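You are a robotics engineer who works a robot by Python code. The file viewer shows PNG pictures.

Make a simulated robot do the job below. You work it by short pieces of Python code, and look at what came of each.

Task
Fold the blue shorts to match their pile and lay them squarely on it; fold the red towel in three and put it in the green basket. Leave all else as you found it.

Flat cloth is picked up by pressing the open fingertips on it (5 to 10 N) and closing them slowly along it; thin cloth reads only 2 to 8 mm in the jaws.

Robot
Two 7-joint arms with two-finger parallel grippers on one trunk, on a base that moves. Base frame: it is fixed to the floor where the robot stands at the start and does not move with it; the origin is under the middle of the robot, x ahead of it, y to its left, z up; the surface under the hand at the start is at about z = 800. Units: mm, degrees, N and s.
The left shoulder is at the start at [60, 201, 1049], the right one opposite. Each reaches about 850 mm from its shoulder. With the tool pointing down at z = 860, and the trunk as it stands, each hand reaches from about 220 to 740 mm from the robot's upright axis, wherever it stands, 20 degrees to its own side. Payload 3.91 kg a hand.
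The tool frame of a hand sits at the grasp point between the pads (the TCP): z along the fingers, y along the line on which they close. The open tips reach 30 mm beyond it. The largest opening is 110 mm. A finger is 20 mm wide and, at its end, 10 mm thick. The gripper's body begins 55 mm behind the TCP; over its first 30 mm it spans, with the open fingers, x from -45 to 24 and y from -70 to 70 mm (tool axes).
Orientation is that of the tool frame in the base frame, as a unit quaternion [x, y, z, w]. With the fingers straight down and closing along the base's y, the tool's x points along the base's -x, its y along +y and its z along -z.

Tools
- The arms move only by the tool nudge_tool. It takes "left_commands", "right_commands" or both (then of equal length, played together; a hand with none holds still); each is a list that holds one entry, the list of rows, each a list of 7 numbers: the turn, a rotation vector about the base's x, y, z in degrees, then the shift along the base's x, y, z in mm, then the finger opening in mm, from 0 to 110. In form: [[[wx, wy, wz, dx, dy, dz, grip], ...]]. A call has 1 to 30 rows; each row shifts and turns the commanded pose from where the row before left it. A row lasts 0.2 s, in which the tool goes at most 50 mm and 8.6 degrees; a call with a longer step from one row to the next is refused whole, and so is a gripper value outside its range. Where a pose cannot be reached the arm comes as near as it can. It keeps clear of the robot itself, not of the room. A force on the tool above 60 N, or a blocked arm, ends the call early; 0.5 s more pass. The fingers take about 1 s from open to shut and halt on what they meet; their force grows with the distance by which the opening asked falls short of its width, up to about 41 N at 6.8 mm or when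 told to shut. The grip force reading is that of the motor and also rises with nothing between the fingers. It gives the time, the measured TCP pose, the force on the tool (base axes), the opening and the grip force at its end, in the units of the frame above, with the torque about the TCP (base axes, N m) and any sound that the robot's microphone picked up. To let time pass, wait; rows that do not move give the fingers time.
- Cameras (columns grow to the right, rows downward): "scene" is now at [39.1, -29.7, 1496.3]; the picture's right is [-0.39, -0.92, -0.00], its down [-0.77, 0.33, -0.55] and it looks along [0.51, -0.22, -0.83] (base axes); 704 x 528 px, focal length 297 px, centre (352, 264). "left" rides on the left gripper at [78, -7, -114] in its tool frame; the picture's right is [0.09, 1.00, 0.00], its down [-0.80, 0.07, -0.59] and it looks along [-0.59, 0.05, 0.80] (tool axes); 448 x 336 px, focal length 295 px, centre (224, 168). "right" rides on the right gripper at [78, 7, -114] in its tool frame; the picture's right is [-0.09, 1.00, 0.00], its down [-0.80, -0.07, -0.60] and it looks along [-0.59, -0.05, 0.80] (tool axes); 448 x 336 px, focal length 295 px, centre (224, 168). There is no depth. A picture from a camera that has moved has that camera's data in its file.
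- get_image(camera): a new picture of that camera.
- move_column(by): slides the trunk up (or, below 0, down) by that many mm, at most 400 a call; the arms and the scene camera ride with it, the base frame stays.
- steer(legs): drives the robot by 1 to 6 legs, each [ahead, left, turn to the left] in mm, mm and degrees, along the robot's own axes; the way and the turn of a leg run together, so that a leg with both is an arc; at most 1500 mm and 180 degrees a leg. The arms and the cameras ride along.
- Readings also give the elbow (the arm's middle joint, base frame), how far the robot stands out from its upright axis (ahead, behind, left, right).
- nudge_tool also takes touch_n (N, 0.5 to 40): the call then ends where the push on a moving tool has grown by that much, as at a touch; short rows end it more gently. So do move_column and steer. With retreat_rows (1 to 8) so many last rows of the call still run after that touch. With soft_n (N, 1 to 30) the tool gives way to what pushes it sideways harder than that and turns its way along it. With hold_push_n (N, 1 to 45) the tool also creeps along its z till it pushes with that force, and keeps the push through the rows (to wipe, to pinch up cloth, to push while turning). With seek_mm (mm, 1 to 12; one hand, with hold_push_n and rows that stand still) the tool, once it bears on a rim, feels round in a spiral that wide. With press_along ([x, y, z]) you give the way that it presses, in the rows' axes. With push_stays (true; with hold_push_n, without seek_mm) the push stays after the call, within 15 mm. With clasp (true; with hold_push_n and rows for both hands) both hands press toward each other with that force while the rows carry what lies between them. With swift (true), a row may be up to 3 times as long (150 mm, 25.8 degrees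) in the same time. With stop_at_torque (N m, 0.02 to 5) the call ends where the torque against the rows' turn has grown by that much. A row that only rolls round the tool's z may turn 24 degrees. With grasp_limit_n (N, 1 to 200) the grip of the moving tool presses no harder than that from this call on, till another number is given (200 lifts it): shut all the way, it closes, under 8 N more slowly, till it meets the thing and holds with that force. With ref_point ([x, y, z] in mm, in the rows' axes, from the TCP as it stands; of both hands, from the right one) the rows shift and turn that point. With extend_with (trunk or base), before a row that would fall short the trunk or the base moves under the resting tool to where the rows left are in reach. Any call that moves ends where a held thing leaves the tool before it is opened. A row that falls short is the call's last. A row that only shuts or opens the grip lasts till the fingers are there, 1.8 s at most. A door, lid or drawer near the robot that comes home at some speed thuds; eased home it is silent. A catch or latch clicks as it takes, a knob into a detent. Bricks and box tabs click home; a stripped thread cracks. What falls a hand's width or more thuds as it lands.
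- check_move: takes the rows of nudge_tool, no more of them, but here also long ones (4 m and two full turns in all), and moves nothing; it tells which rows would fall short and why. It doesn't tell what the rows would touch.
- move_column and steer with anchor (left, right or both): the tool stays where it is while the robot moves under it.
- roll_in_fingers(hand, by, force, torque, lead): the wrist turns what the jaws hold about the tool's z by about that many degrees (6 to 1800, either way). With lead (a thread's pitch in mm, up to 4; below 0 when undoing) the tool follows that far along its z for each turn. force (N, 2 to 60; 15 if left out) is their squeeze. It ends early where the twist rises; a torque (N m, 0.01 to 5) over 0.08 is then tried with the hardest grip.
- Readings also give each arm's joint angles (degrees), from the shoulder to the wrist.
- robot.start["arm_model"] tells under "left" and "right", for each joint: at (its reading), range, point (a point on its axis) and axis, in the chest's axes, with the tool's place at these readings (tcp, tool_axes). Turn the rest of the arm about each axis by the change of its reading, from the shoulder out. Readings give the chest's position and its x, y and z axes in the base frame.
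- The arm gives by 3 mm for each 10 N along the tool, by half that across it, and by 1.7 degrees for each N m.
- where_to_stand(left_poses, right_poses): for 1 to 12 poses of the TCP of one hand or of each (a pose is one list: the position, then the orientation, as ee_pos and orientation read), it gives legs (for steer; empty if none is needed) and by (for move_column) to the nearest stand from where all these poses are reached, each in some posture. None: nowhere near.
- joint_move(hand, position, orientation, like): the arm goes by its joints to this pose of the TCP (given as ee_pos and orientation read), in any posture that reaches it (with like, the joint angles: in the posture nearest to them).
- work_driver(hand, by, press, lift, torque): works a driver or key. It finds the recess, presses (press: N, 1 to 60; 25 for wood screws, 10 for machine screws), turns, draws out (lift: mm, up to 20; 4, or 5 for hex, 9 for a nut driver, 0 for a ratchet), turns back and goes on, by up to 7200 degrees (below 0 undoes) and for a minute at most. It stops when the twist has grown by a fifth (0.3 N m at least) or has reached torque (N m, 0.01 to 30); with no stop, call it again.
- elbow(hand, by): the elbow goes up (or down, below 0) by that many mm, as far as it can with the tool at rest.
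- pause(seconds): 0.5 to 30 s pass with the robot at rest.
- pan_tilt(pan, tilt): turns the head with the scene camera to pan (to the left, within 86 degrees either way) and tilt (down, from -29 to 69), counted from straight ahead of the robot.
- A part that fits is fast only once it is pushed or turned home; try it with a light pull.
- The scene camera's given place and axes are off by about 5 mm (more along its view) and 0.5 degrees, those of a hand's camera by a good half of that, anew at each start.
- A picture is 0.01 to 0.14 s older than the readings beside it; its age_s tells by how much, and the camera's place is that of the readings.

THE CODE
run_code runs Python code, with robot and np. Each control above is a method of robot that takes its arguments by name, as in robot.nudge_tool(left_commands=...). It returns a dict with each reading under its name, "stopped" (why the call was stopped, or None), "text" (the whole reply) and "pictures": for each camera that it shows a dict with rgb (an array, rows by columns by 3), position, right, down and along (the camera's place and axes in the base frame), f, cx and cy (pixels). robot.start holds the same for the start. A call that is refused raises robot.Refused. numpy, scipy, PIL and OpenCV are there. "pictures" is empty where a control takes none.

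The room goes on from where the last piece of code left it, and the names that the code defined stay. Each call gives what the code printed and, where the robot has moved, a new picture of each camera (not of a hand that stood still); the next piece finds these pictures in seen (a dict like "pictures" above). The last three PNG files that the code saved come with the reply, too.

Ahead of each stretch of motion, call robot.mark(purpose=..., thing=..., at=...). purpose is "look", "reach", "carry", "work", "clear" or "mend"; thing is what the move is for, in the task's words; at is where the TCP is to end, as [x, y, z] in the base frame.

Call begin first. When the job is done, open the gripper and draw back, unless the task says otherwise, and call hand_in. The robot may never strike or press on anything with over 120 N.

Request:
begin()

```text
The code runs in /workdir/runs/start0.
clock: 0.0
left_ee_pos: [445.4, 17.3, 1042.1]
left_orientation: [0.0, 1.0, 0.001, -0.001]
left_wrist_force: [0.0, 0.0, 0.0]
left_moment: [0.0, 0.0, 0.0]
left_width: 110.0
left_grip_force: 0.0
left_joint angles: [-35.9, 33.2, -5.6, 87.6, -14.9, 70.6, 37.3]
left_elbow: [210.0, 196.0, 1352.0]
right_ee_pos: [309.6, -410.5, 974.4]
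right_orientation: [0.0, 1.0, 0.001, -0.001]
right_wrist_force: [0.0, 0.0, 0.0]
right_moment: [0.0, 0.0, 0.0]
right_width: 110.0
right_grip_force: 0.1
right_joint angles: [25.2, 2.2, -6.2, 115.1, -20.9, 53.9, -20.3]
right_elbow: [72.0, -322.0, 1364.0]
trunk travel left (down, up): [-493.0, 97.0]
robot x, y, heading: [0.5, -0.7, -0.1]
stands out: [500.0, 290.0, 300.0, 480.0]
chest position: [1.5, -0.9, 1048.7]
chest axes: [[1.0, 0.0, -0.0014], [0.0, 1.0, 0.0009], [0.0014, -0.0009, 1.0]]
head pan, tilt: [-23.0, 56.2]
at 0 s; pictures: scene, right, left
```

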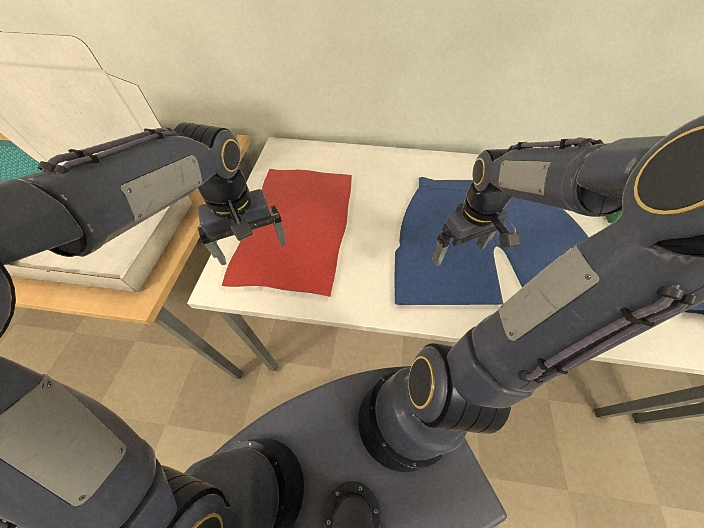

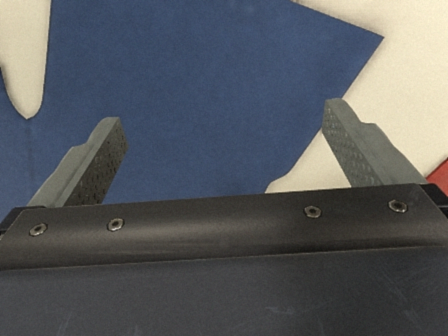

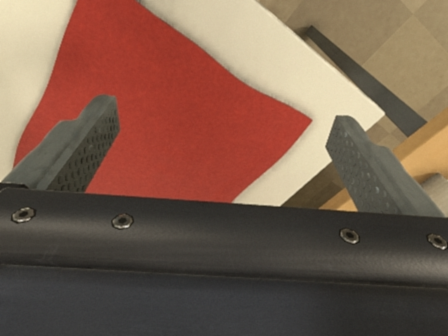

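```python
print(robot.start.keys())
for k,v in robot.start.items():
    if k not in ('pictures',): print(k, v)
for c,p in robot.start['pictures'].items():
    print(c,{k:(v if k!='rgb' else v.shape) for k,v in p.items()})
from PIL import Image
im=Image.fromarray(robot.start['pictures']['scene']['rgb']); im.resize((1408,1056),Image.LANCZOS).save('s0.png')
print([m for m in dir(robot) if not m.startswith('_')])
```

```text
dict_keys(['stopped', 'text', 'clock', 'left_ee_pos', 'left_orientation', 'left_wrist_force', 'left_moment', 'left_width', 'left_grip_force', 'left_joint angles', 'left_elbow', 'right_ee_pos', 'right_orientation', 'right_wrist_force', 'right_moment', 'right_width', 'right_grip_force', 'right_joint angles', 'right_elbow', 'trunk travel left (down, up)', 'robot x, y, heading', 'stands out', 'chest position', 'chest axes', 'head pan, tilt', 'pictures', 'arm_model'])
stopped None
text clock: 0.0
left_ee_pos: [445.4, 17.3, 1042.1]
left_orientation: [0.0, 1.0, 0.001, -0.001]
left_wrist_force: [0.0, 0.0, 0.0]
left_moment: [0.0, 0.0, 0.0]
left_width: 110.0
left_grip_force: 0.0
left_joint angles: [-35.9, 33.2, -5.6, 87.6, -14.9, 70.6, 37.3]
left_elbow: [210.0, 196.0, 1352.0]
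right_ee_pos: [309.6, -410.5, 974.4]
right_orientation: [0.0, 1.0, 0.001, -0.001]
right_wrist_force: [0.0, 0.0, 0.0]
right_moment: [0.0, 0.0, 0.0]
right_width: 110.0
right_grip_force: 0.1
right_joint angles: [25.2, 2.2, -6.2, 115.1, -20.9, 53.9, -20.3]
right_elbow: [72.0, -322.0, 1364.0]
trunk travel left (down, up): [-493.0, 97.0]
robot x, y, heading: [0.5, -0.7, -0.1]
stands out: [500.0, 290.0, 300.0, 480.0]
chest position: [1.5, -0.9, 1048.7]
chest axes: [[1.0, 0.0, -0.0014], [0.0, 1.0, 0.0009], [0.0014, -0.0009, 1.0]]
head pan, tilt: [-23.0, 56.2]
clock 0.0
left_ee_pos [445.4, 17.3, 1042.1]
left_orientation [0.0, 1.0, 0.001, -0.001]
left_wrist_force [0.0, 0.0, 0.0]
left_moment [0.0, 0.0, 0.0]
left_width 110.0
left_grip_force 0.0
left_joint angles [-35.9, 33.2, -5.6, 87.6, -14.9, 70.6, 37.3]
left_elbow [210.0, 196.0, 1352.0]
right_ee_pos [309.6, -410.5, 974.4]
right_orientation [0.0, 1.0, 0.001, -0.001]
right_wrist_force [0.0, 0.0, 0.0]
right_moment [0.0, 0.0, 0.0]
right_width 110.0
right_grip_force 0.1
right_joint angles [25.2, 2.2, -6.2, 115.1, -20.9, 53.9, -20.3]
right_elbow [72.0, -322.0, 1364.0]
trunk travel left (down, up) [-493.0, 97.0]
robot x, y, heading [0.5, -0.7, -0.1]
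stands out [500.0, 290.0, 300.0, 480.0]
chest position [1.5, -0.9, 1048.7]
chest axes [[1.0, 0.0, -0.0014], [0.0, 1.0, 0.0009], [0.0014, -0.0009, 1.0]]
head pan, tilt [-23.0, 56.2]
arm_model {'left': {'at': [-35.92, 33.2, -5.61, 87.56, -14.94, 70.57, 37.32], 'range': [[-129.0, 129.0], [-84.0, 118.0], [-147.0, 147.0], [2.0, 152.0], [-164.0, 164.0], [-115.0, 115.0], [-172.0, 172.0]], 'point': [[58.7, 147.0, -151.0], [58.5, 202.3, 0.1], [103.3, 200.9, 91.1], [208.0, 197.6, 303.3], [282.9, 140.5, 270.2], [442.1, 19.2, 199.9], [442.2, 19.2, 129.9]], 'axis': [[-0.0013, 0.3437, 0.9391], [0.587, 0.7605, -0.2775], [-0.4421, 0.014, -0.8969], [0.518, 0.8203, -0.2425], [-0.7505, 0.5718, 0.3314], [0.6063, 0.7953, 0.0007], [-0.0016, 0.0004, 1.0]], 'slides': [False, False, False, False, False, False, False], 'tcp': [442.4, 19.1, -5.1], 'tool_axes': [[-1.0, -0.0001, -0.0016], [-0.0001, 1.0, -0.0003], [0.0016, -0.0004, -1.0]]}, 'right': {'at': [25.25, 2.19, -6.16, 115.07, -20.94, 53.86, -20.3], 'range': [[-129.0, 129.0], [-84.0, 118.0], [-147.0, 147.0], [2.0, 152.0], [-164.0, 164.0], [-115.0, 115.0], [-172.0, 172.0]], 'point': [[58.7, -145.4, -150.8], [58.5, -200.5, 0.5], [61.9, -236.7, 95.1], [69.8, -321.2, 316.0], [145.5, -349.2, 257.3], [306.5, -408.6, 132.5], [306.6, -408.7, 62.5]], 'axis': [[0.0013, 0.3421, -0.9397], [0.4261, 0.8499, 0.31], [0.0333, -0.3572, 0.9335], [0.5207, 0.8034, 0.2888], [0.7586, -0.2802, -0.5882], [0.3463, 0.9381, -0.0002], [0.0016, -0.0008, -1.0]], 'slides': [False, False, False, False, False, False, False], 'tcp': [306.8, -408.8, -72.5], 'tool_axes': [[-1.0, -0.0007, -0.0016], [-0.0007, 1.0, -0.0008], [0.0016, -0.0008, -1.0]]}}
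scene {'position': array([  39.1,  -29.7, 1496.3]), 'right': array([-3.906e-01, -9.205e-01, -3.000e-04]), 'down': array([-0.7659,  0.3252, -0.5546]), 'along': array([ 0.5106, -0.2165, -0.8321]), 'f': 296.9, 'cx': 352.0, 'cy': 264.0, 'age_s': 0.032, 'rgb': (528, 704, 3)}
right {'position': array([ 231.5, -403.2, 1088.7]), 'right': array([8.98e-02, 9.96e-01, 5.00e-04]), 'down': array([ 0.8023, -0.0727,  0.5927]), 'along': array([ 0.5903, -0.0529, -0.8055]), 'f': 294.9, 'cx': 224.0, 'cy': 168.0, 'age_s': 0.035, 'rgb': (336, 448, 3)}
left {'position': array([ 367.6,   10.7, 1154.2]), 'right': array([-0.0857,  0.9963,  0.0013]), 'down': array([0.8027, 0.0682, 0.5925]), 'along': array([ 0.5903,  0.0518, -0.8056]), 'f': 294.9, 'cx': 224.0, 'cy': 168.0, 'age_s': 0.038, 'rgb': (336, 448, 3)}
['Refused', 'start']
at 0 s; pictures: s0.png
```

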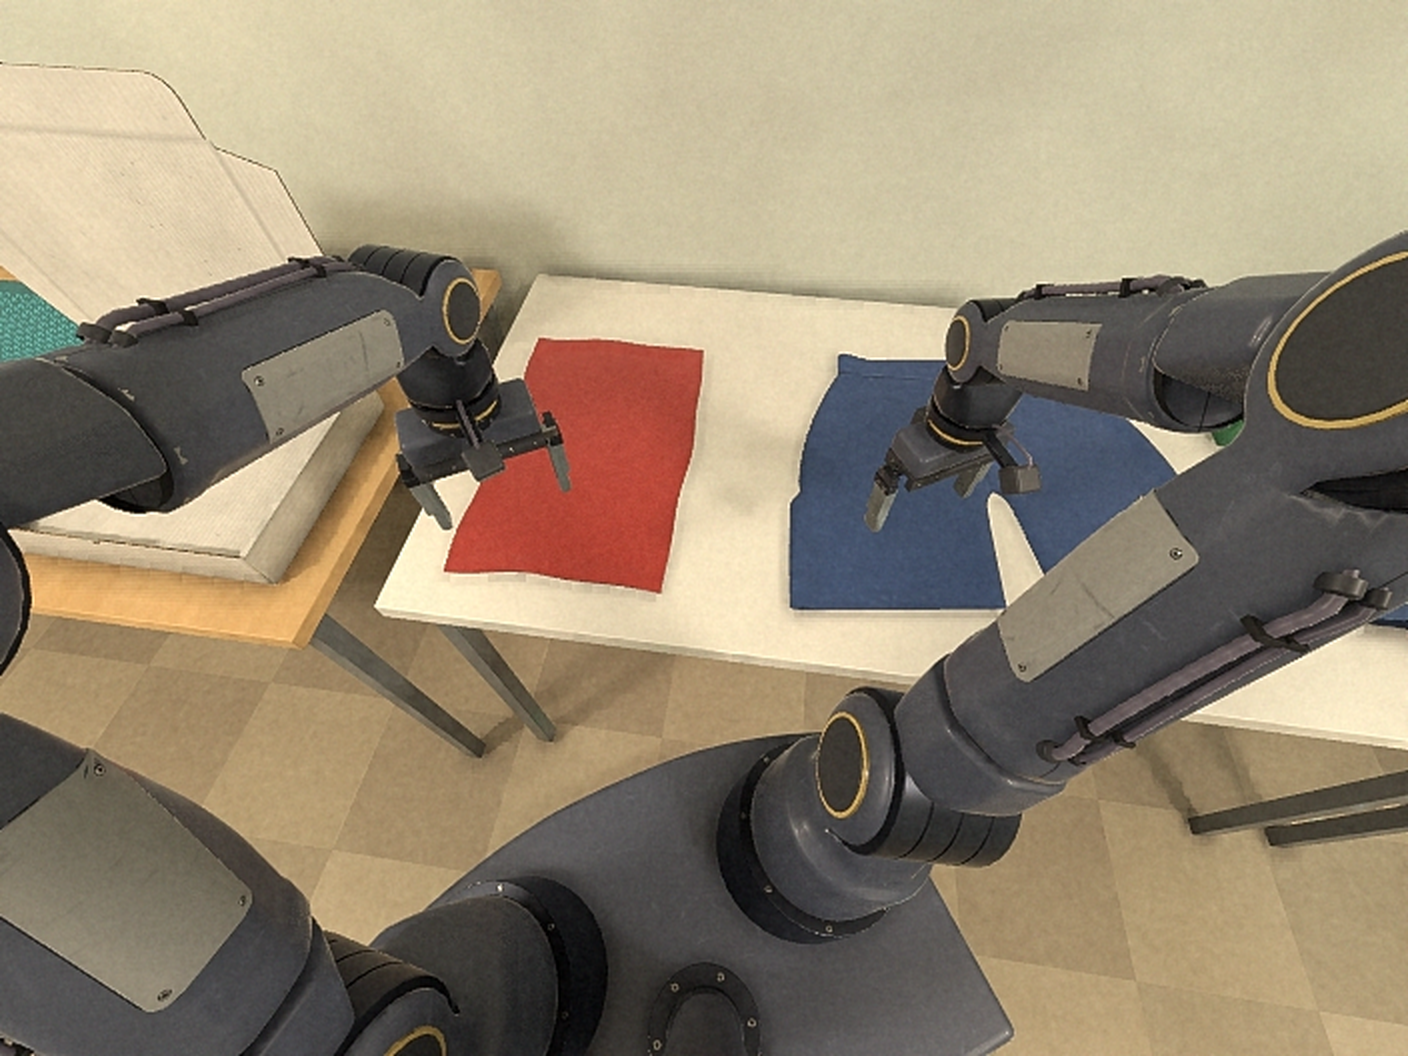

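```python
import cv2
from PIL import Image, ImageDraw
from scipy.spatial.transform import Rotation as Rot
np.set_printoptions(precision=1,suppress=True)
def ray(p,u,v):
    d=np.array(p['along'])+np.array(p['right'])*(u-p['cx'])/p['f']+np.array(p['down'])*(v-p['cy'])/p['f']
    return d
def px2w(p,u,v,z=800):
    d=ray(p,u,v);o=np.array(p['position']);return o+d*(z-o[2])/d[2]
def w2px(p,X):
    d=np.array(X,float)-np.array(p['position']);a=d@np.array(p['along'])
    return np.stack([p['cx']+p['f']*(d@np.array(p['right']))/a,p['cy']+p['f']*(d@np.array(p['down']))/a],-1)
def big(p,name,s=2,box=None):
    im=Image.fromarray(p['rgb'])
    if box: im=im.crop(box)
    im.resize((int(im.width*s),int(im.height*s)),Image.LANCZOS).save(name)
P0=robot.start['pictures']
for uv in [(188,303),(270,137),(470,152),(450,336),(704,373),(269,169),(352,175),(331,296),(222,286),(420,177),(395,304),(501,304),(496,246)]:
    print(uv,px2w(P0['scene'],*uv))
robot.mark(purpose='look',thing='pile of shorts and green basket',at=[309.6,-410.5,974.4])
r=robot.pan_tilt(pan=-68,tilt=50)
print(r['text'])
S1=robot.get_image(camera='scene')['pictures']['scene']
big(S1,'s1.png')
```

```text
(188, 303) [520.7 227.9 800. ]
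(270, 137) [1146.7 -148.4  800. ]
(470, 152) [ 759.2 -817.7  800. ]
(450, 336) [ 180.2 -347.7  800. ]
(704, 373) [-117.9 -828.4  800. ]
(269, 169) [959.1 -97.  800. ]
(352, 175) [ 813.1 -358.   800. ]
(331, 296) [ 394.9 -120.5  800. ]
(222, 286) [537.5 138.3 800. ]
(420, 177) [ 710.4 -573.1  800. ]
(395, 304) [ 308.5 -264.7  800. ]
(501, 304) [ 201.4 -516.9  800. ]
(496, 246) [ 359.6 -624.9  800. ]
clock: 1.5
left_ee_pos: [445.1, 17.2, 1041.9]
left_orientation: [0.0, 1.0, 0.001, -0.001]
left_wrist_force: [0.0, -0.3, 0.1]
left_moment: [0.04, 0.01, 0.0]
left_width: 110.0
left_grip_force: 0.1
left_joint angles: [-35.9, 33.2, -5.6, 87.6, -14.9, 70.6, 37.4]
left_elbow: [210.0, 196.0, 1352.0]
right_ee_pos: [309.6, -411.0, 974.4]
right_orientation: [0.0, 1.0, 0.001, -0.001]
right_wrist_force: [-0.1, 0.0, 0.0]
right_moment: [0.0, -0.01, 0.0]
right_width: 110.0
right_grip_force: 0.1
right_joint angles: [25.3, 2.3, -6.2, 114.9, -20.9, 54.0, -20.4]
right_elbow: [72.0, -323.0, 1364.0]
trunk travel left (down, up): [-493.0, 97.0]
robot x, y, heading: [0.5, -0.7, -0.1]
stands out: [500.0, 290.0, 300.0, 480.0]
chest position: [1.5, -0.9, 1048.7]
chest axes: [[1.0, 0.0, -0.0014], [0.0, 1.0, 0.0009], [0.0014, -0.0009, 1.0]]
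head pan, tilt: [-67.9, 50.0]
at 2 s; pictures: scene, s1.png
```

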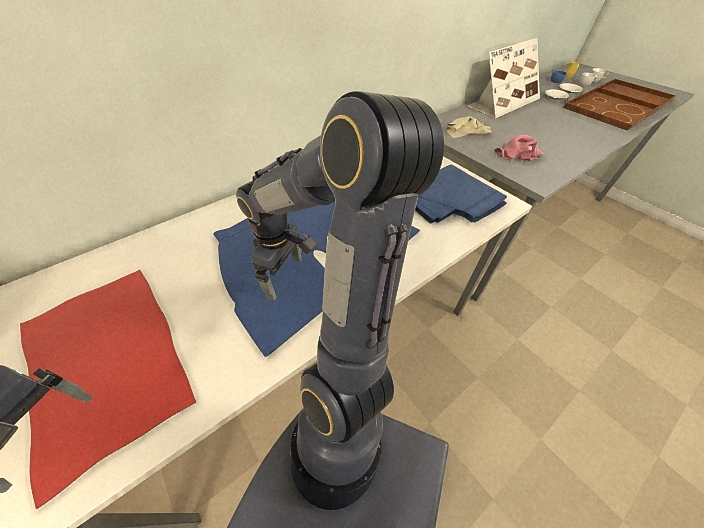

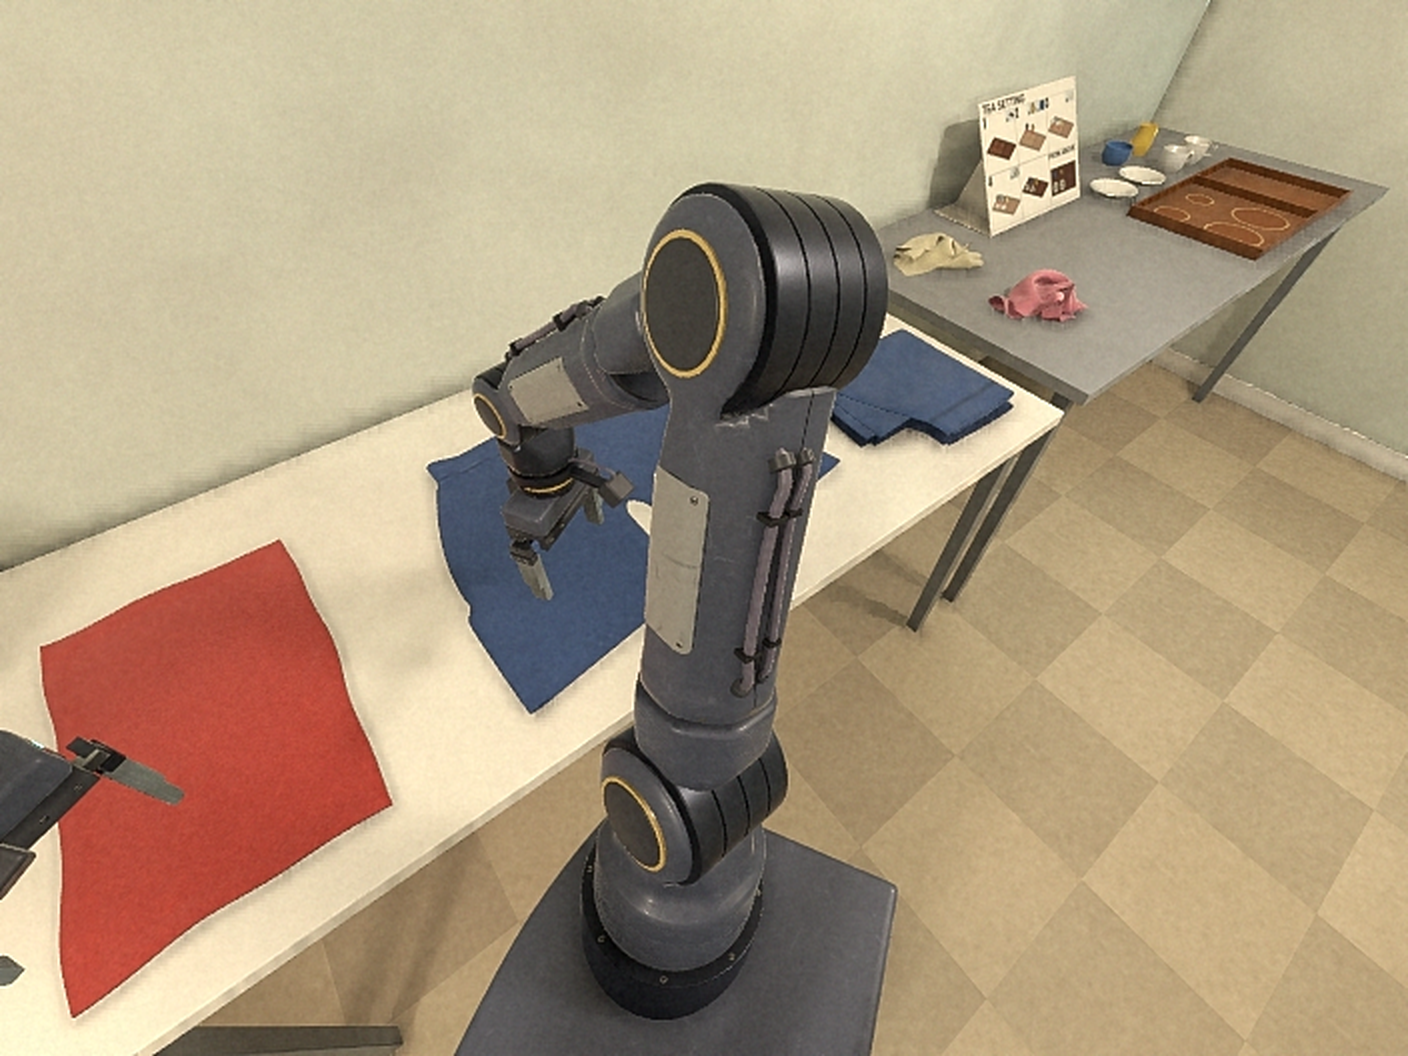

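```python
for uv in [(531,206),(265,357),(195,403),(36,508),(139,270),(20,323),(213,233),(419,230),(506,197),(451,165),(470,220),(437,223),(76,527),(400,299),(0,285),(236,194)]:
    print(uv,px2w(S1,*uv))
TH=np.radians(-30.6)
def setT(th):
    global TH,EX,EY,RT
    TH=th;EX=np.array([np.cos(th),np.sin(th),0]);EY=np.array([-np.sin(th),np.cos(th),0]);RT=np.stack([EX,EY,[0,0,1]],1)
setT(TH)
def T(p): return np.array(p,float)@RT   # base->table
def W(p): return RT@np.array(p,float)   # table->base
def top(p,name=None,xr=(250,1100),yr=(-1400,500),z=800,s=0.7,grid=100):
    xs=np.arange(xr[1],xr[0],-1/s);ys=np.arange(yr[1],yr[0],-1/s)
    XX,YY=np.meshgrid(xs,ys,indexing='ij')
    Pw=np.stack([XX,YY,np.full_like(XX,z)],-1)@RT.T
    uv=w2px(p,Pw).astype(np.float32)
    a=(Pw-np.array(p['position']))@np.array(p['along'])
    uv[a<=0]=-100
    im=cv2.remap(p['rgb'],uv[...,0]-0.5,uv[...,1]-0.5,cv2.INTER_CUBIC)
    raw=im.copy()
    if name:
        I=Image.fromarray(im);d=ImageDraw.Draw(I,'RGBA')
        for x in range(int(np.ceil(xr[0]/grid))*grid,int(xr[1])+1,grid):
            v=(xr[1]-x)*s;d.line([(0,v),(I.width,v)],fill=(0,255,255,70));d.text((2,v),str(x),fill=(255,255,0,255))
        for y in range(int(np.ceil(yr[0]/grid))*grid,int(yr[1])+1,grid):
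            u=(yr[1]-y)*s;d.line([(u,0),(u,I.height)],fill=(0,255,255,70));d.text((u+2,2),str(y),fill=(255,0,255,255))
        I.save(name)
    return raw
top(P0['scene'],'t0.png');top(S1,'t1.png')
big(S1,'c1.png',s=8,box=(400,150,540,240))
```

```text
(531, 206) [ -286.4 -1131.1   800. ]
(265, 357) [ 308.7 -266.   800. ]
(195, 403) [ 394.7 -117.1  800. ]
(36, 508) [540.2 136.3 800. ]
(139, 270) [ 813.9 -356.1  800. ]
(20, 323) [ 961.4 -101.7  800. ]
(213, 233) [ 710.7 -571.6  800. ]
(419, 230) [  67.2 -849.   800. ]
(506, 197) [ -196.9 -1152.6   800. ]
(451, 165) [   36.9 -1296.2   800. ]
(470, 220) [ -87.6 -967.   800. ]
(437, 223) [  17.3 -907.4  800. ]
(76, 527) [448.1 127.2 800. ]
(400, 299) [  49.1 -553.6  800. ]
(0, 285) [1144.4 -161.3  800. ]
(236, 194) [ 769.1 -779.8  800. ]
at 2 s; pictures: t0.png, t1.png, c1.png
```

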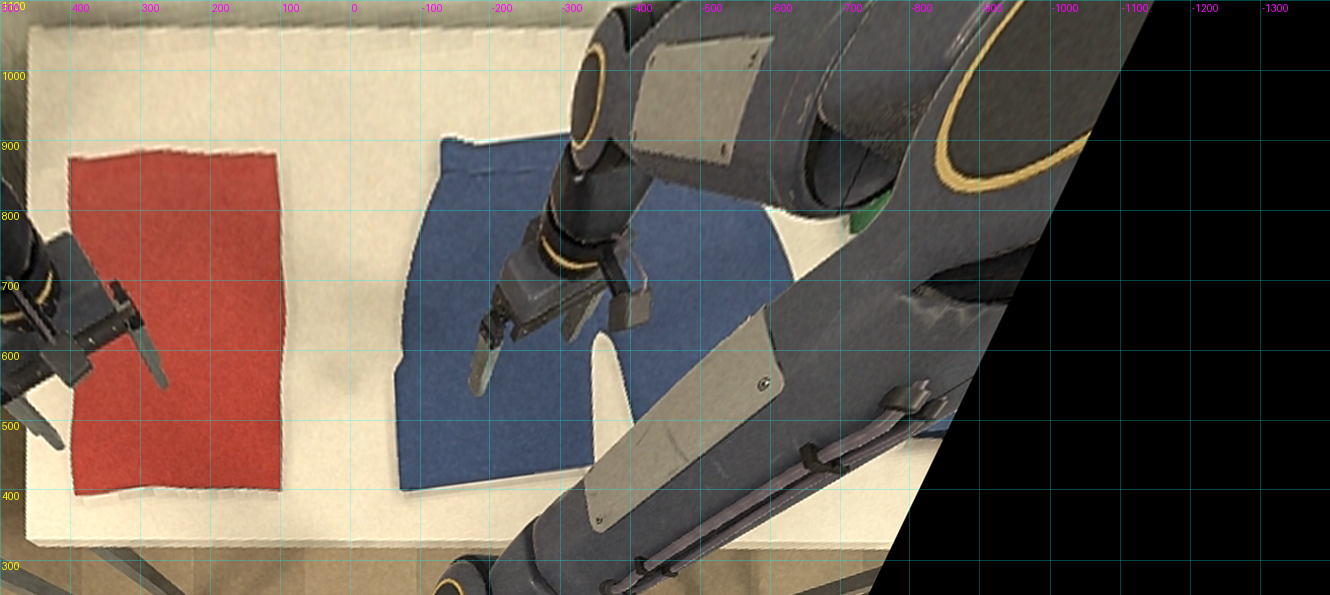

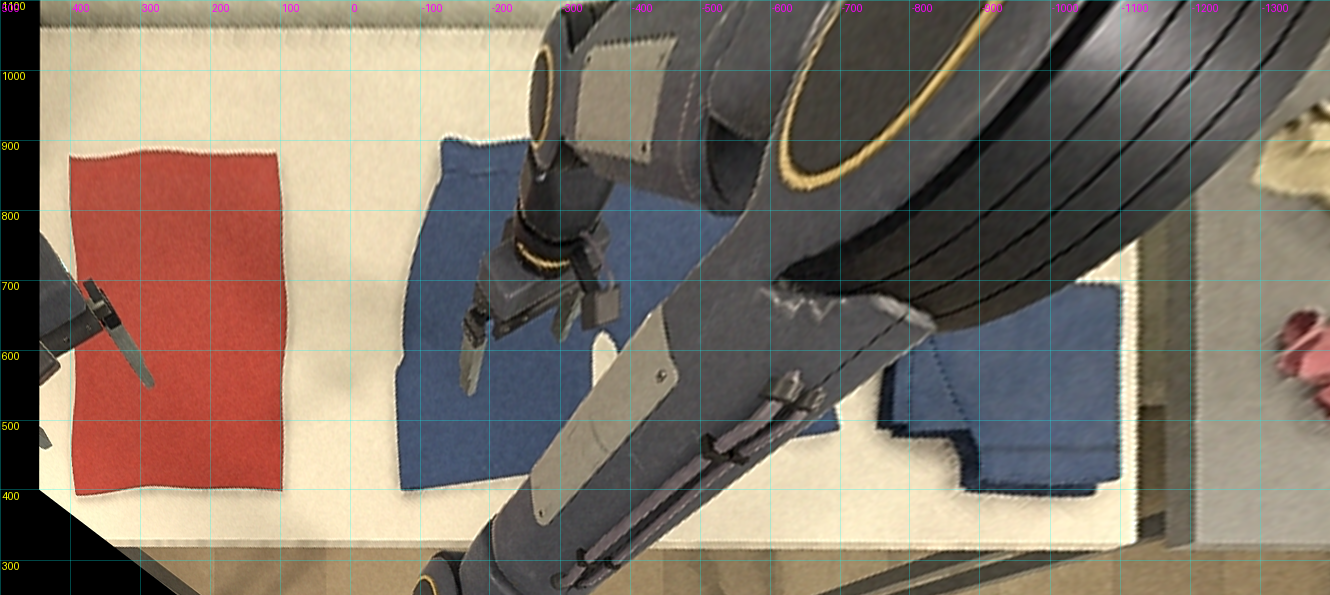

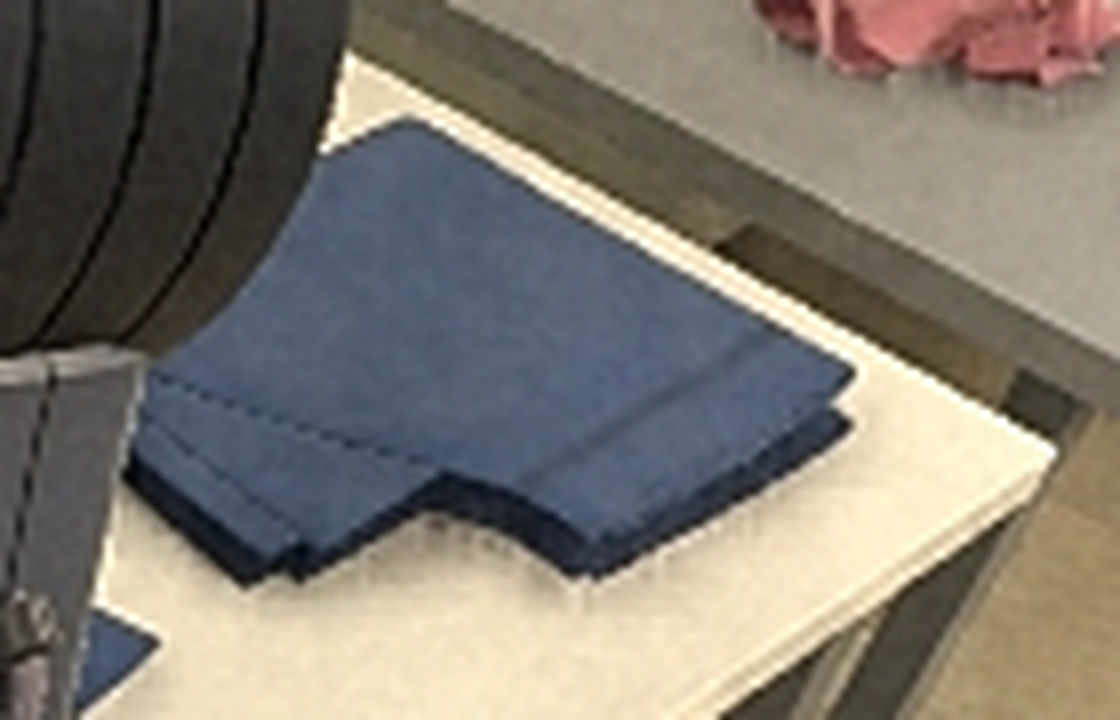

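```python
for z in (900,870,840):
    print(z,[px2w(P0['scene'],*uv,z=z)[:2] for uv in [(212,450),(260,412),(330,381),(395,367),(506,517),(466,440)]])
    print(z,[px2w(S1,*uv,z=z)[:2] for uv in [(228,527),(255,470),(297,417),(448,441),(390,417),(437,527)]])
print(S1['position'])
AM=robot.start['arm_model']
def fk(hand,q,full=False):
    m=AM[hand];R=np.eye(3);t=np.zeros(3);pts=[];axs=[]
    for i in range(7):
        a=np.array(m['axis'][i]);a=a/np.linalg.norm(a);p=np.array(m['point'][i])
        pts.append(R@p+t);axs.append(R@a)
        Ri=Rot.from_rotvec(a*np.radians(q[i]-m['at'][i])).as_matrix()
        t=R@(p-Ri@p)+t;R=R@Ri
    P=R@np.array(m['tcp'])+t;O=R@np.array(m['tool_axes']).T
    return (P,O,np.array(pts),np.array(axs)) if full else (P,O)
for h in ('left','right'):
    P,O,pts,axs=fk(h,AM[h]['at'],True);print(h,np.linalg.norm(pts[3]-pts[1]),np.linalg.norm(pts[5]-pts[3]),np.linalg.norm(P-pts[5]))
    q=np.array(AM[h]['at']);
    for e in (2,10,20,30,40):
        q[3]=e;P,O,pts,axs=fk(h,q,True);print(e,np.linalg.norm(pts[5]-pts[1]))
```

```text
900 [array([147.8, 183.3]), array([173.5,  94.5]), array([174. , -41.1]), array([ 148.7, -167.6]), array([-118.4, -220.2]), array([  -8.9, -223.4])]
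900 [array([170.2,  11.6]), array([172.9, -64.7]), array([ 146.9, -162.7]), array([-119.8, -229.1]), array([ -13. , -227.6]), array([-125.2, -108.1])]
870 [array([153.3, 194. ]), array([180.3, 100.7]), array([180.8, -41.7]), array([ 154.2, -174.6]), array([-126.3, -229.8]), array([ -11.3, -233.2])]
870 [array([178.5,  15.8]), array([181.4, -64.2]), array([ 154.1, -167.1]), array([-125.9, -236.7]), array([ -13.7, -235.1]), array([-131.5, -109.7])]
840 [array([158.7, 204.7]), array([187., 107.]), array([187.6, -42.3]), array([ 159.7, -181.5]), array([-134.3, -239.4]), array([ -13.7, -242.9])]
840 [array([186.9,  20.1]), array([189.9, -63.7]), array([ 161.3, -171.5]), array([-131.9, -244.4]), array([ -14.4, -242.7]), array([-137.8, -111.4])]
[   1.9  -74.8 1504.6]
left 338.08664569899827 311.9630266554035 205.00024390229393
2 649.9505729066981
10 647.5787849286295
20 640.1875324999413
30 627.9324491986317
40 610.9073068177048
right 337.98880158963846 311.99022420582344 205.00031707292553
2 649.8808475200549
10 647.5129162610837
20 640.1268646174706
30 627.8773643391701
40 610.8581397708742
at 2 s; pictures: none, as the robot has not moved
```

```python
LAST=dict(robot.start)
def upd(r,show=True):
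    for k,v in r.items():
        if k!='pictures': LAST[k]=v
    if show:
        print('t',r.get('clock'),'stopped',r.get('stopped'),'base',LAST['robot x, y, heading'],'T',T(list(LAST['robot x, y, heading'][:2])+[0])[:2])
        for h in ('left','right'):
            print(' ',h,'T',T(LAST[h+'_ee_pos']),'F',T(LAST[h+'_wrist_force']),'w',LAST[h+'_width'],'gf',LAST[h+'_grip_force'],'q',LAST[h+'_joint angles'])
    return r
def leg_to(xT,yT,hT,frac=1.0):
    x,y,h=LAST['robot x, y, heading'];g=W([xT,yT,0])
    th=np.radians(hT)+TH-np.radians(h)
    d=Rot.from_euler('z',-np.radians(h)-th/2).apply(g-np.array([x,y,0]))
    k=1 if abs(th)<1e-4 else (th/2)/np.sin(th/2)
    return [float(d[0]*k*frac),float(d[1]*k*frac),float(np.degrees(th)*frac)]
print(T(px2w(P0['scene'],275,369,0)),T(px2w(P0['scene'],240,376,0)),T(px2w(S1,457,315,0)),T(px2w(S1,474,300,0)))
l=leg_to(50,-344,-30,0.45);print(l)
robot.mark(purpose='reach',thing='blue shorts',at=list(W([925,-470,830])))
r=upd(robot.steer(legs=[l]))
print(r['text'])
```

```text
[374.3 418.9   0. ] [319.9 577.8   0. ] [  366.8 -1078.5     0. ] [  372.4 -1240.5     0. ]
[22.501923121297633, -162.16815020226508, -27.225]
t 3.6 stopped None base [-13.0, -163.9, -27.4] T [  72.2 -147.7]
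  left T [ 511.5 -102.7 1042.2] F [-0.1 -0.2  0. ] w 110.0 gf 0.2 q [-35.9, 33.3, -5.6, 87.4, -14.9, 70.7, 37.3]
  right T [ 400.3 -537.8  974.2] F [-0.1 -0.2  0.1] w 110.0 gf 0.0 q [25.3, 2.3, -6.2, 115.0, -20.9, 53.9, -20.4]
clock: 3.6
left_ee_pos: [388.0, -348.8, 1042.2]
left_orientation: [0.236, 0.972, 0.001, -0.001]
left_wrist_force: [-0.2, -0.1, 0.0]
left_moment: [0.02, -0.03, 0.01]
left_width: 110.0
left_grip_force: 0.2
left_joint angles: [-35.9, 33.3, -5.6, 87.4, -14.9, 70.7, 37.3]
left_elbow: [261.0, -82.0, 1352.0]
right_ee_pos: [70.8, -666.7, 974.2]
right_orientation: [0.236, 0.972, 0.001, -0.001]
right_wrist_force: [-0.2, -0.1, 0.1]
right_moment: [0.01, -0.02, 0.0]
right_width: 110.0
right_grip_force: 0.0
right_joint angles: [25.3, 2.3, -6.2, 115.0, -20.9, 53.9, -20.4]
right_elbow: [-100.0, -479.0, 1364.0]
trunk travel left (down, up): [-493.0, 97.0]
robot x, y, heading: [-13.0, -163.9, -27.4]
stands out: [500.0, 290.0, 300.0, 480.0]
chest position: [-14.8, -161.1, 1048.7]
chest axes: [[0.8884, -0.4591, -0.0014], [0.4591, 0.8884, 0.0011], [0.0008, -0.0016, 1.0]]
head pan, tilt: [-68.0, 50.0]
at 4 s; pictures: scene, right, left
```

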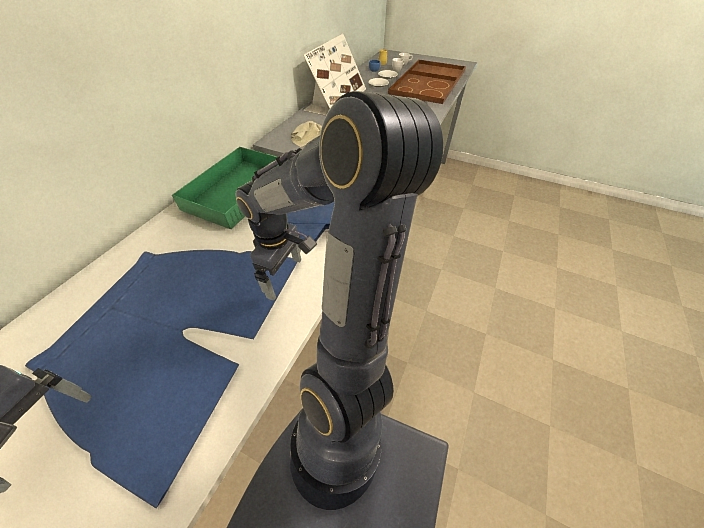

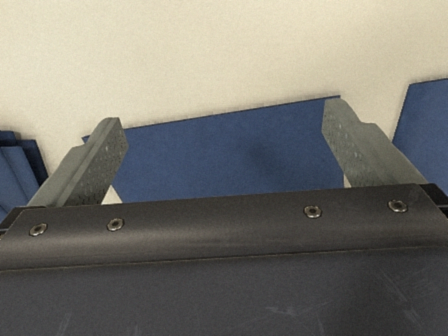

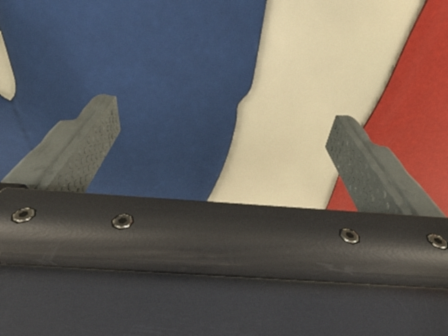

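```python
PIC={'a':dict(seen)}
top(seen['scene'],'t0.png')
l=leg_to(50,-344,-30);print(l)
r=upd(robot.steer(legs=[l]))
r=upd(robot.pan_tilt(pan=5,tilt=48))
S2=robot.get_image(camera='scene')['pictures']['scene']
big(S2,'s1.png');top(S2,'t1.png',yr=(-1200,200),s=1.0)
```

```text
[24.194041602657446, -198.88795509625686, -33.199999999999996]
t 5.8 stopped None base [-140.9, -319.0, -60.8] T [  41.1 -346.3]
  left T [ 438.5 -553.6 1042.2] F [0.3 0.1 0.2] w 110.0 gf 0.1 q [-35.8, 33.2, -5.6, 87.5, -14.9, 70.6, 37.2]
  right T [ 105.5 -855.4  975. ] F [ 0.  -0.4  0.2] w 110.0 gf 0.0 q [25.2, 2.2, -6.1, 115.1, -20.9, 54.0, -20.2]
t 7.6 stopped None base [-140.9, -319.1, -60.8] T [  41.2 -346.4]
  left T [ 437.8 -554.2 1042.5] F [ 0.1 -0.3 -0.4] w 110.0 gf 0.1 q [-35.8, 33.1, -5.6, 87.5, -14.9, 70.7, 37.2]
  right T [ 105.4 -856.5  974.4] F [-0.1 -0.2  0.1] w 110.0 gf 0.0 q [25.2, 2.3, -6.1, 115.0, -20.9, 54.0, -20.2]
at 8 s; pictures: scene, right, left, t0.png, s1.png, t1.png
```

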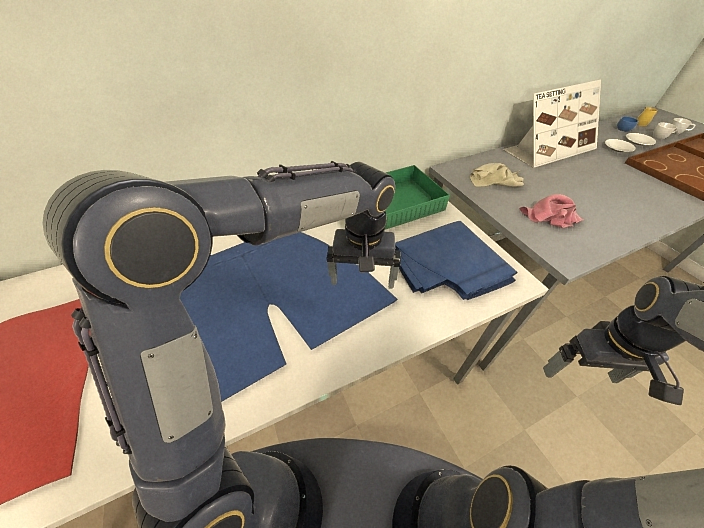

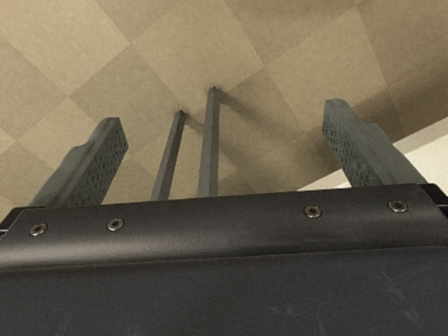

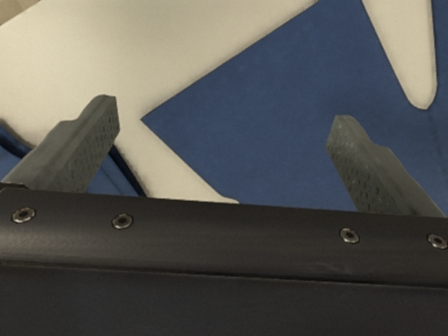

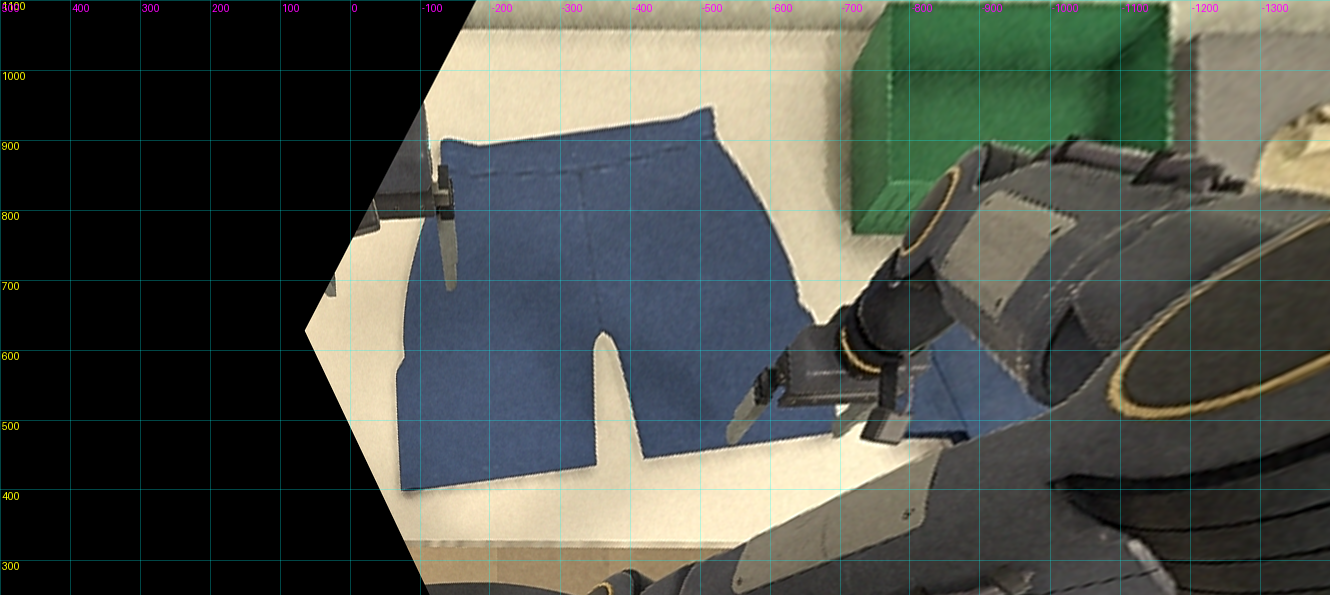

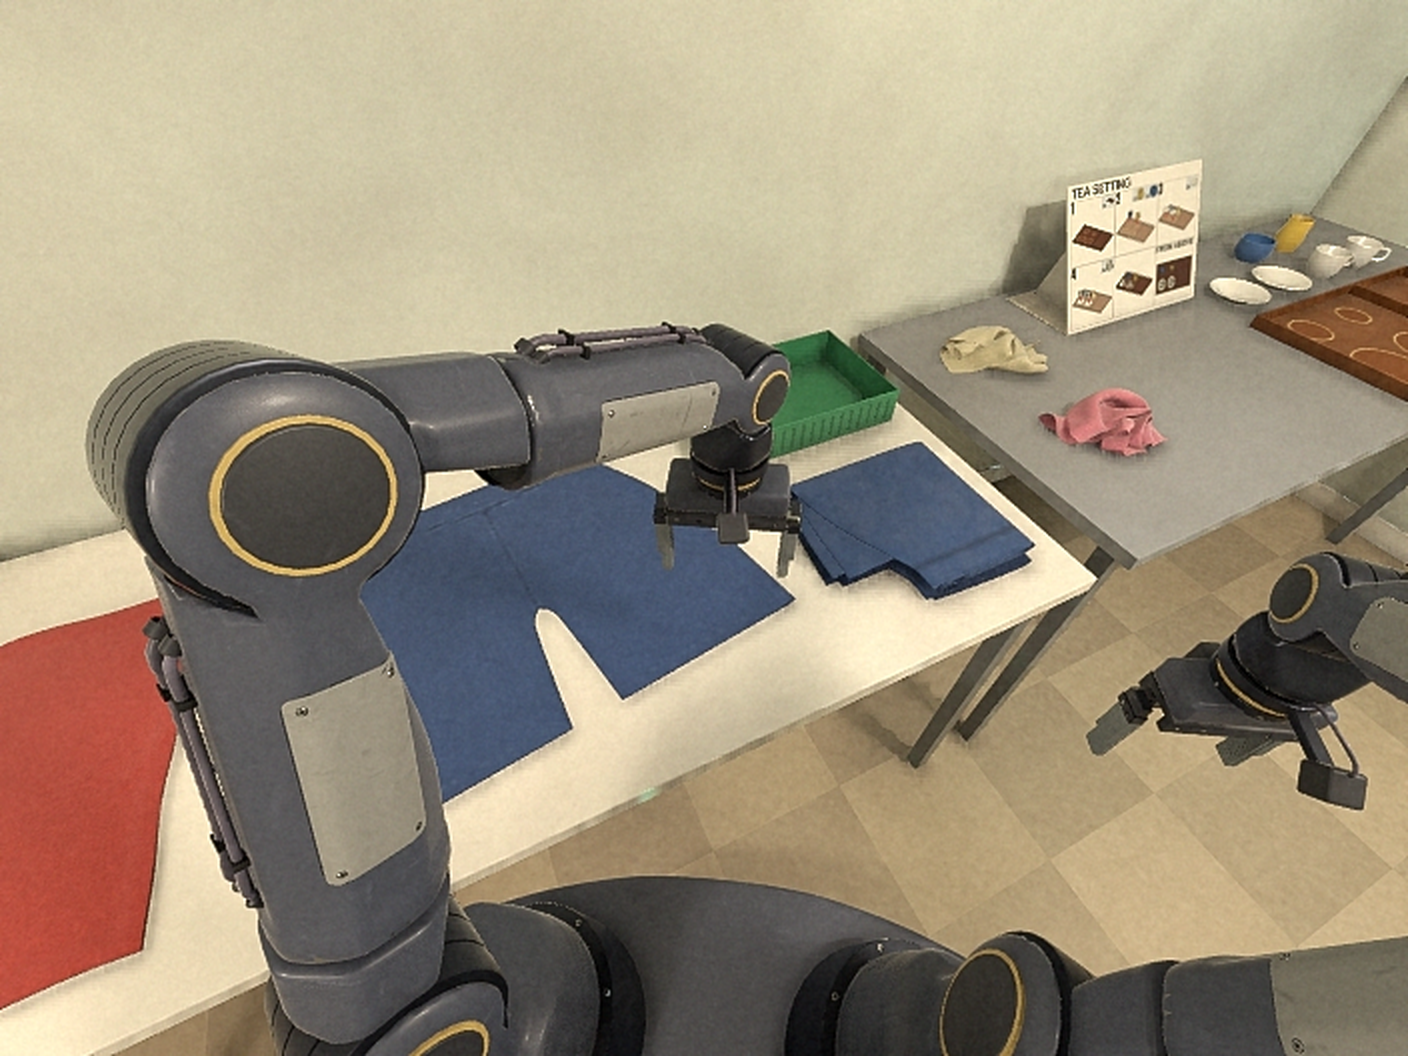

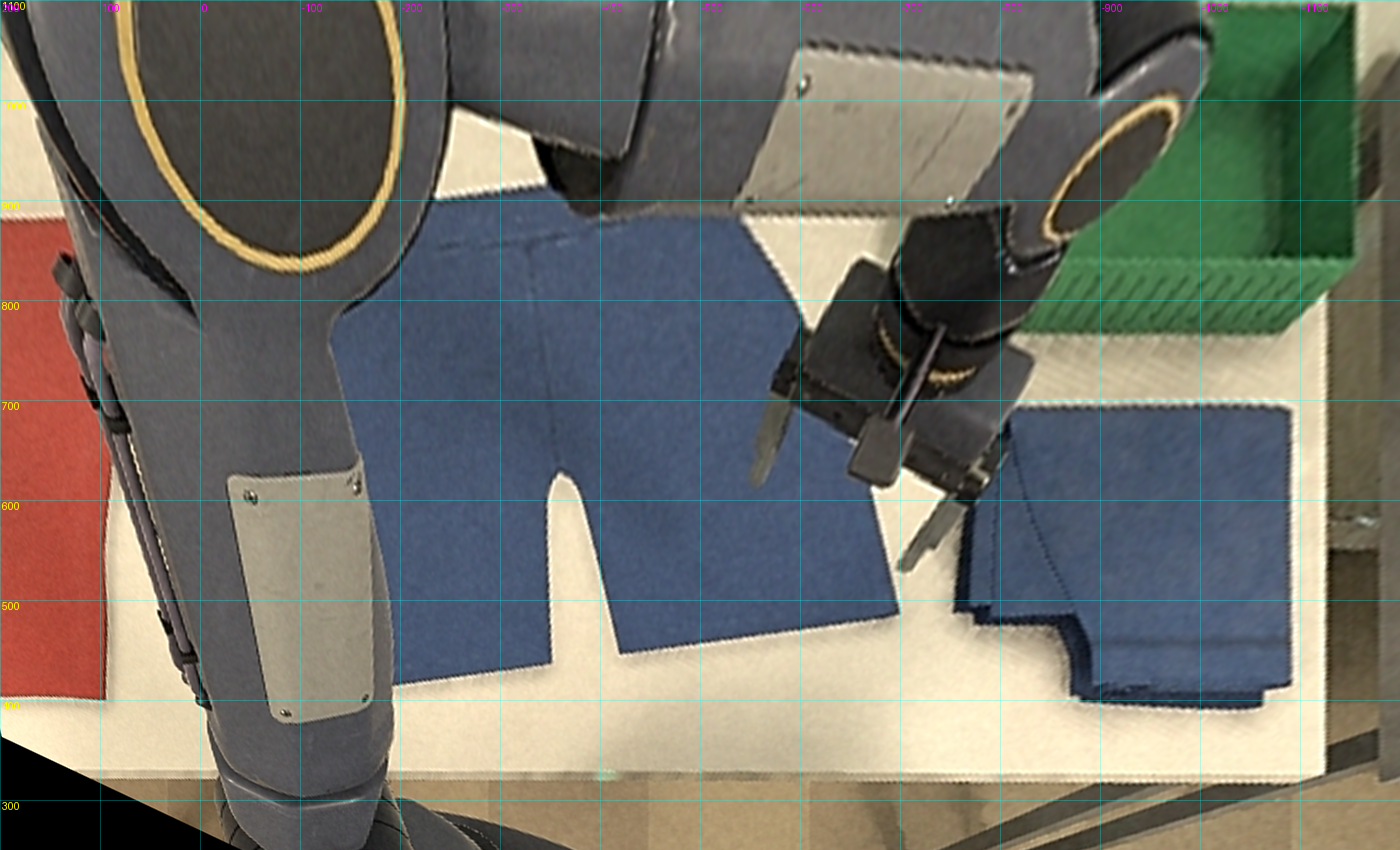

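```python
def avg(cam,n=6):
    ps=[robot.get_image(camera=cam)['pictures'][cam] for i in range(n)]
    p=dict(ps[-1]);p['rgb']=np.mean([q['rgb'] for q in ps],0).astype(np.uint8);return p
def enh(p,g=2.0):
    q=dict(p);q['rgb']=np.clip(p['rgb'].astype(float)*g,0,255).astype(np.uint8);return q
S2=avg('scene');L2=avg('left');PIC['b']=dict(scene=S2,left=L2)
big(enh(S2,1.7),'c1.png',s=10,box=(390,210,530,310))
top(enh(S2,1.7),'t1.png',xr=(350,750),yr=(-1120,-700),z=822,s=2.5,grid=50)
big(enh(PIC['a']['right'],2.0),'c2.png',s=3)
```

```text
at 8 s; pictures: c1.png, t1.png, c2.png
```

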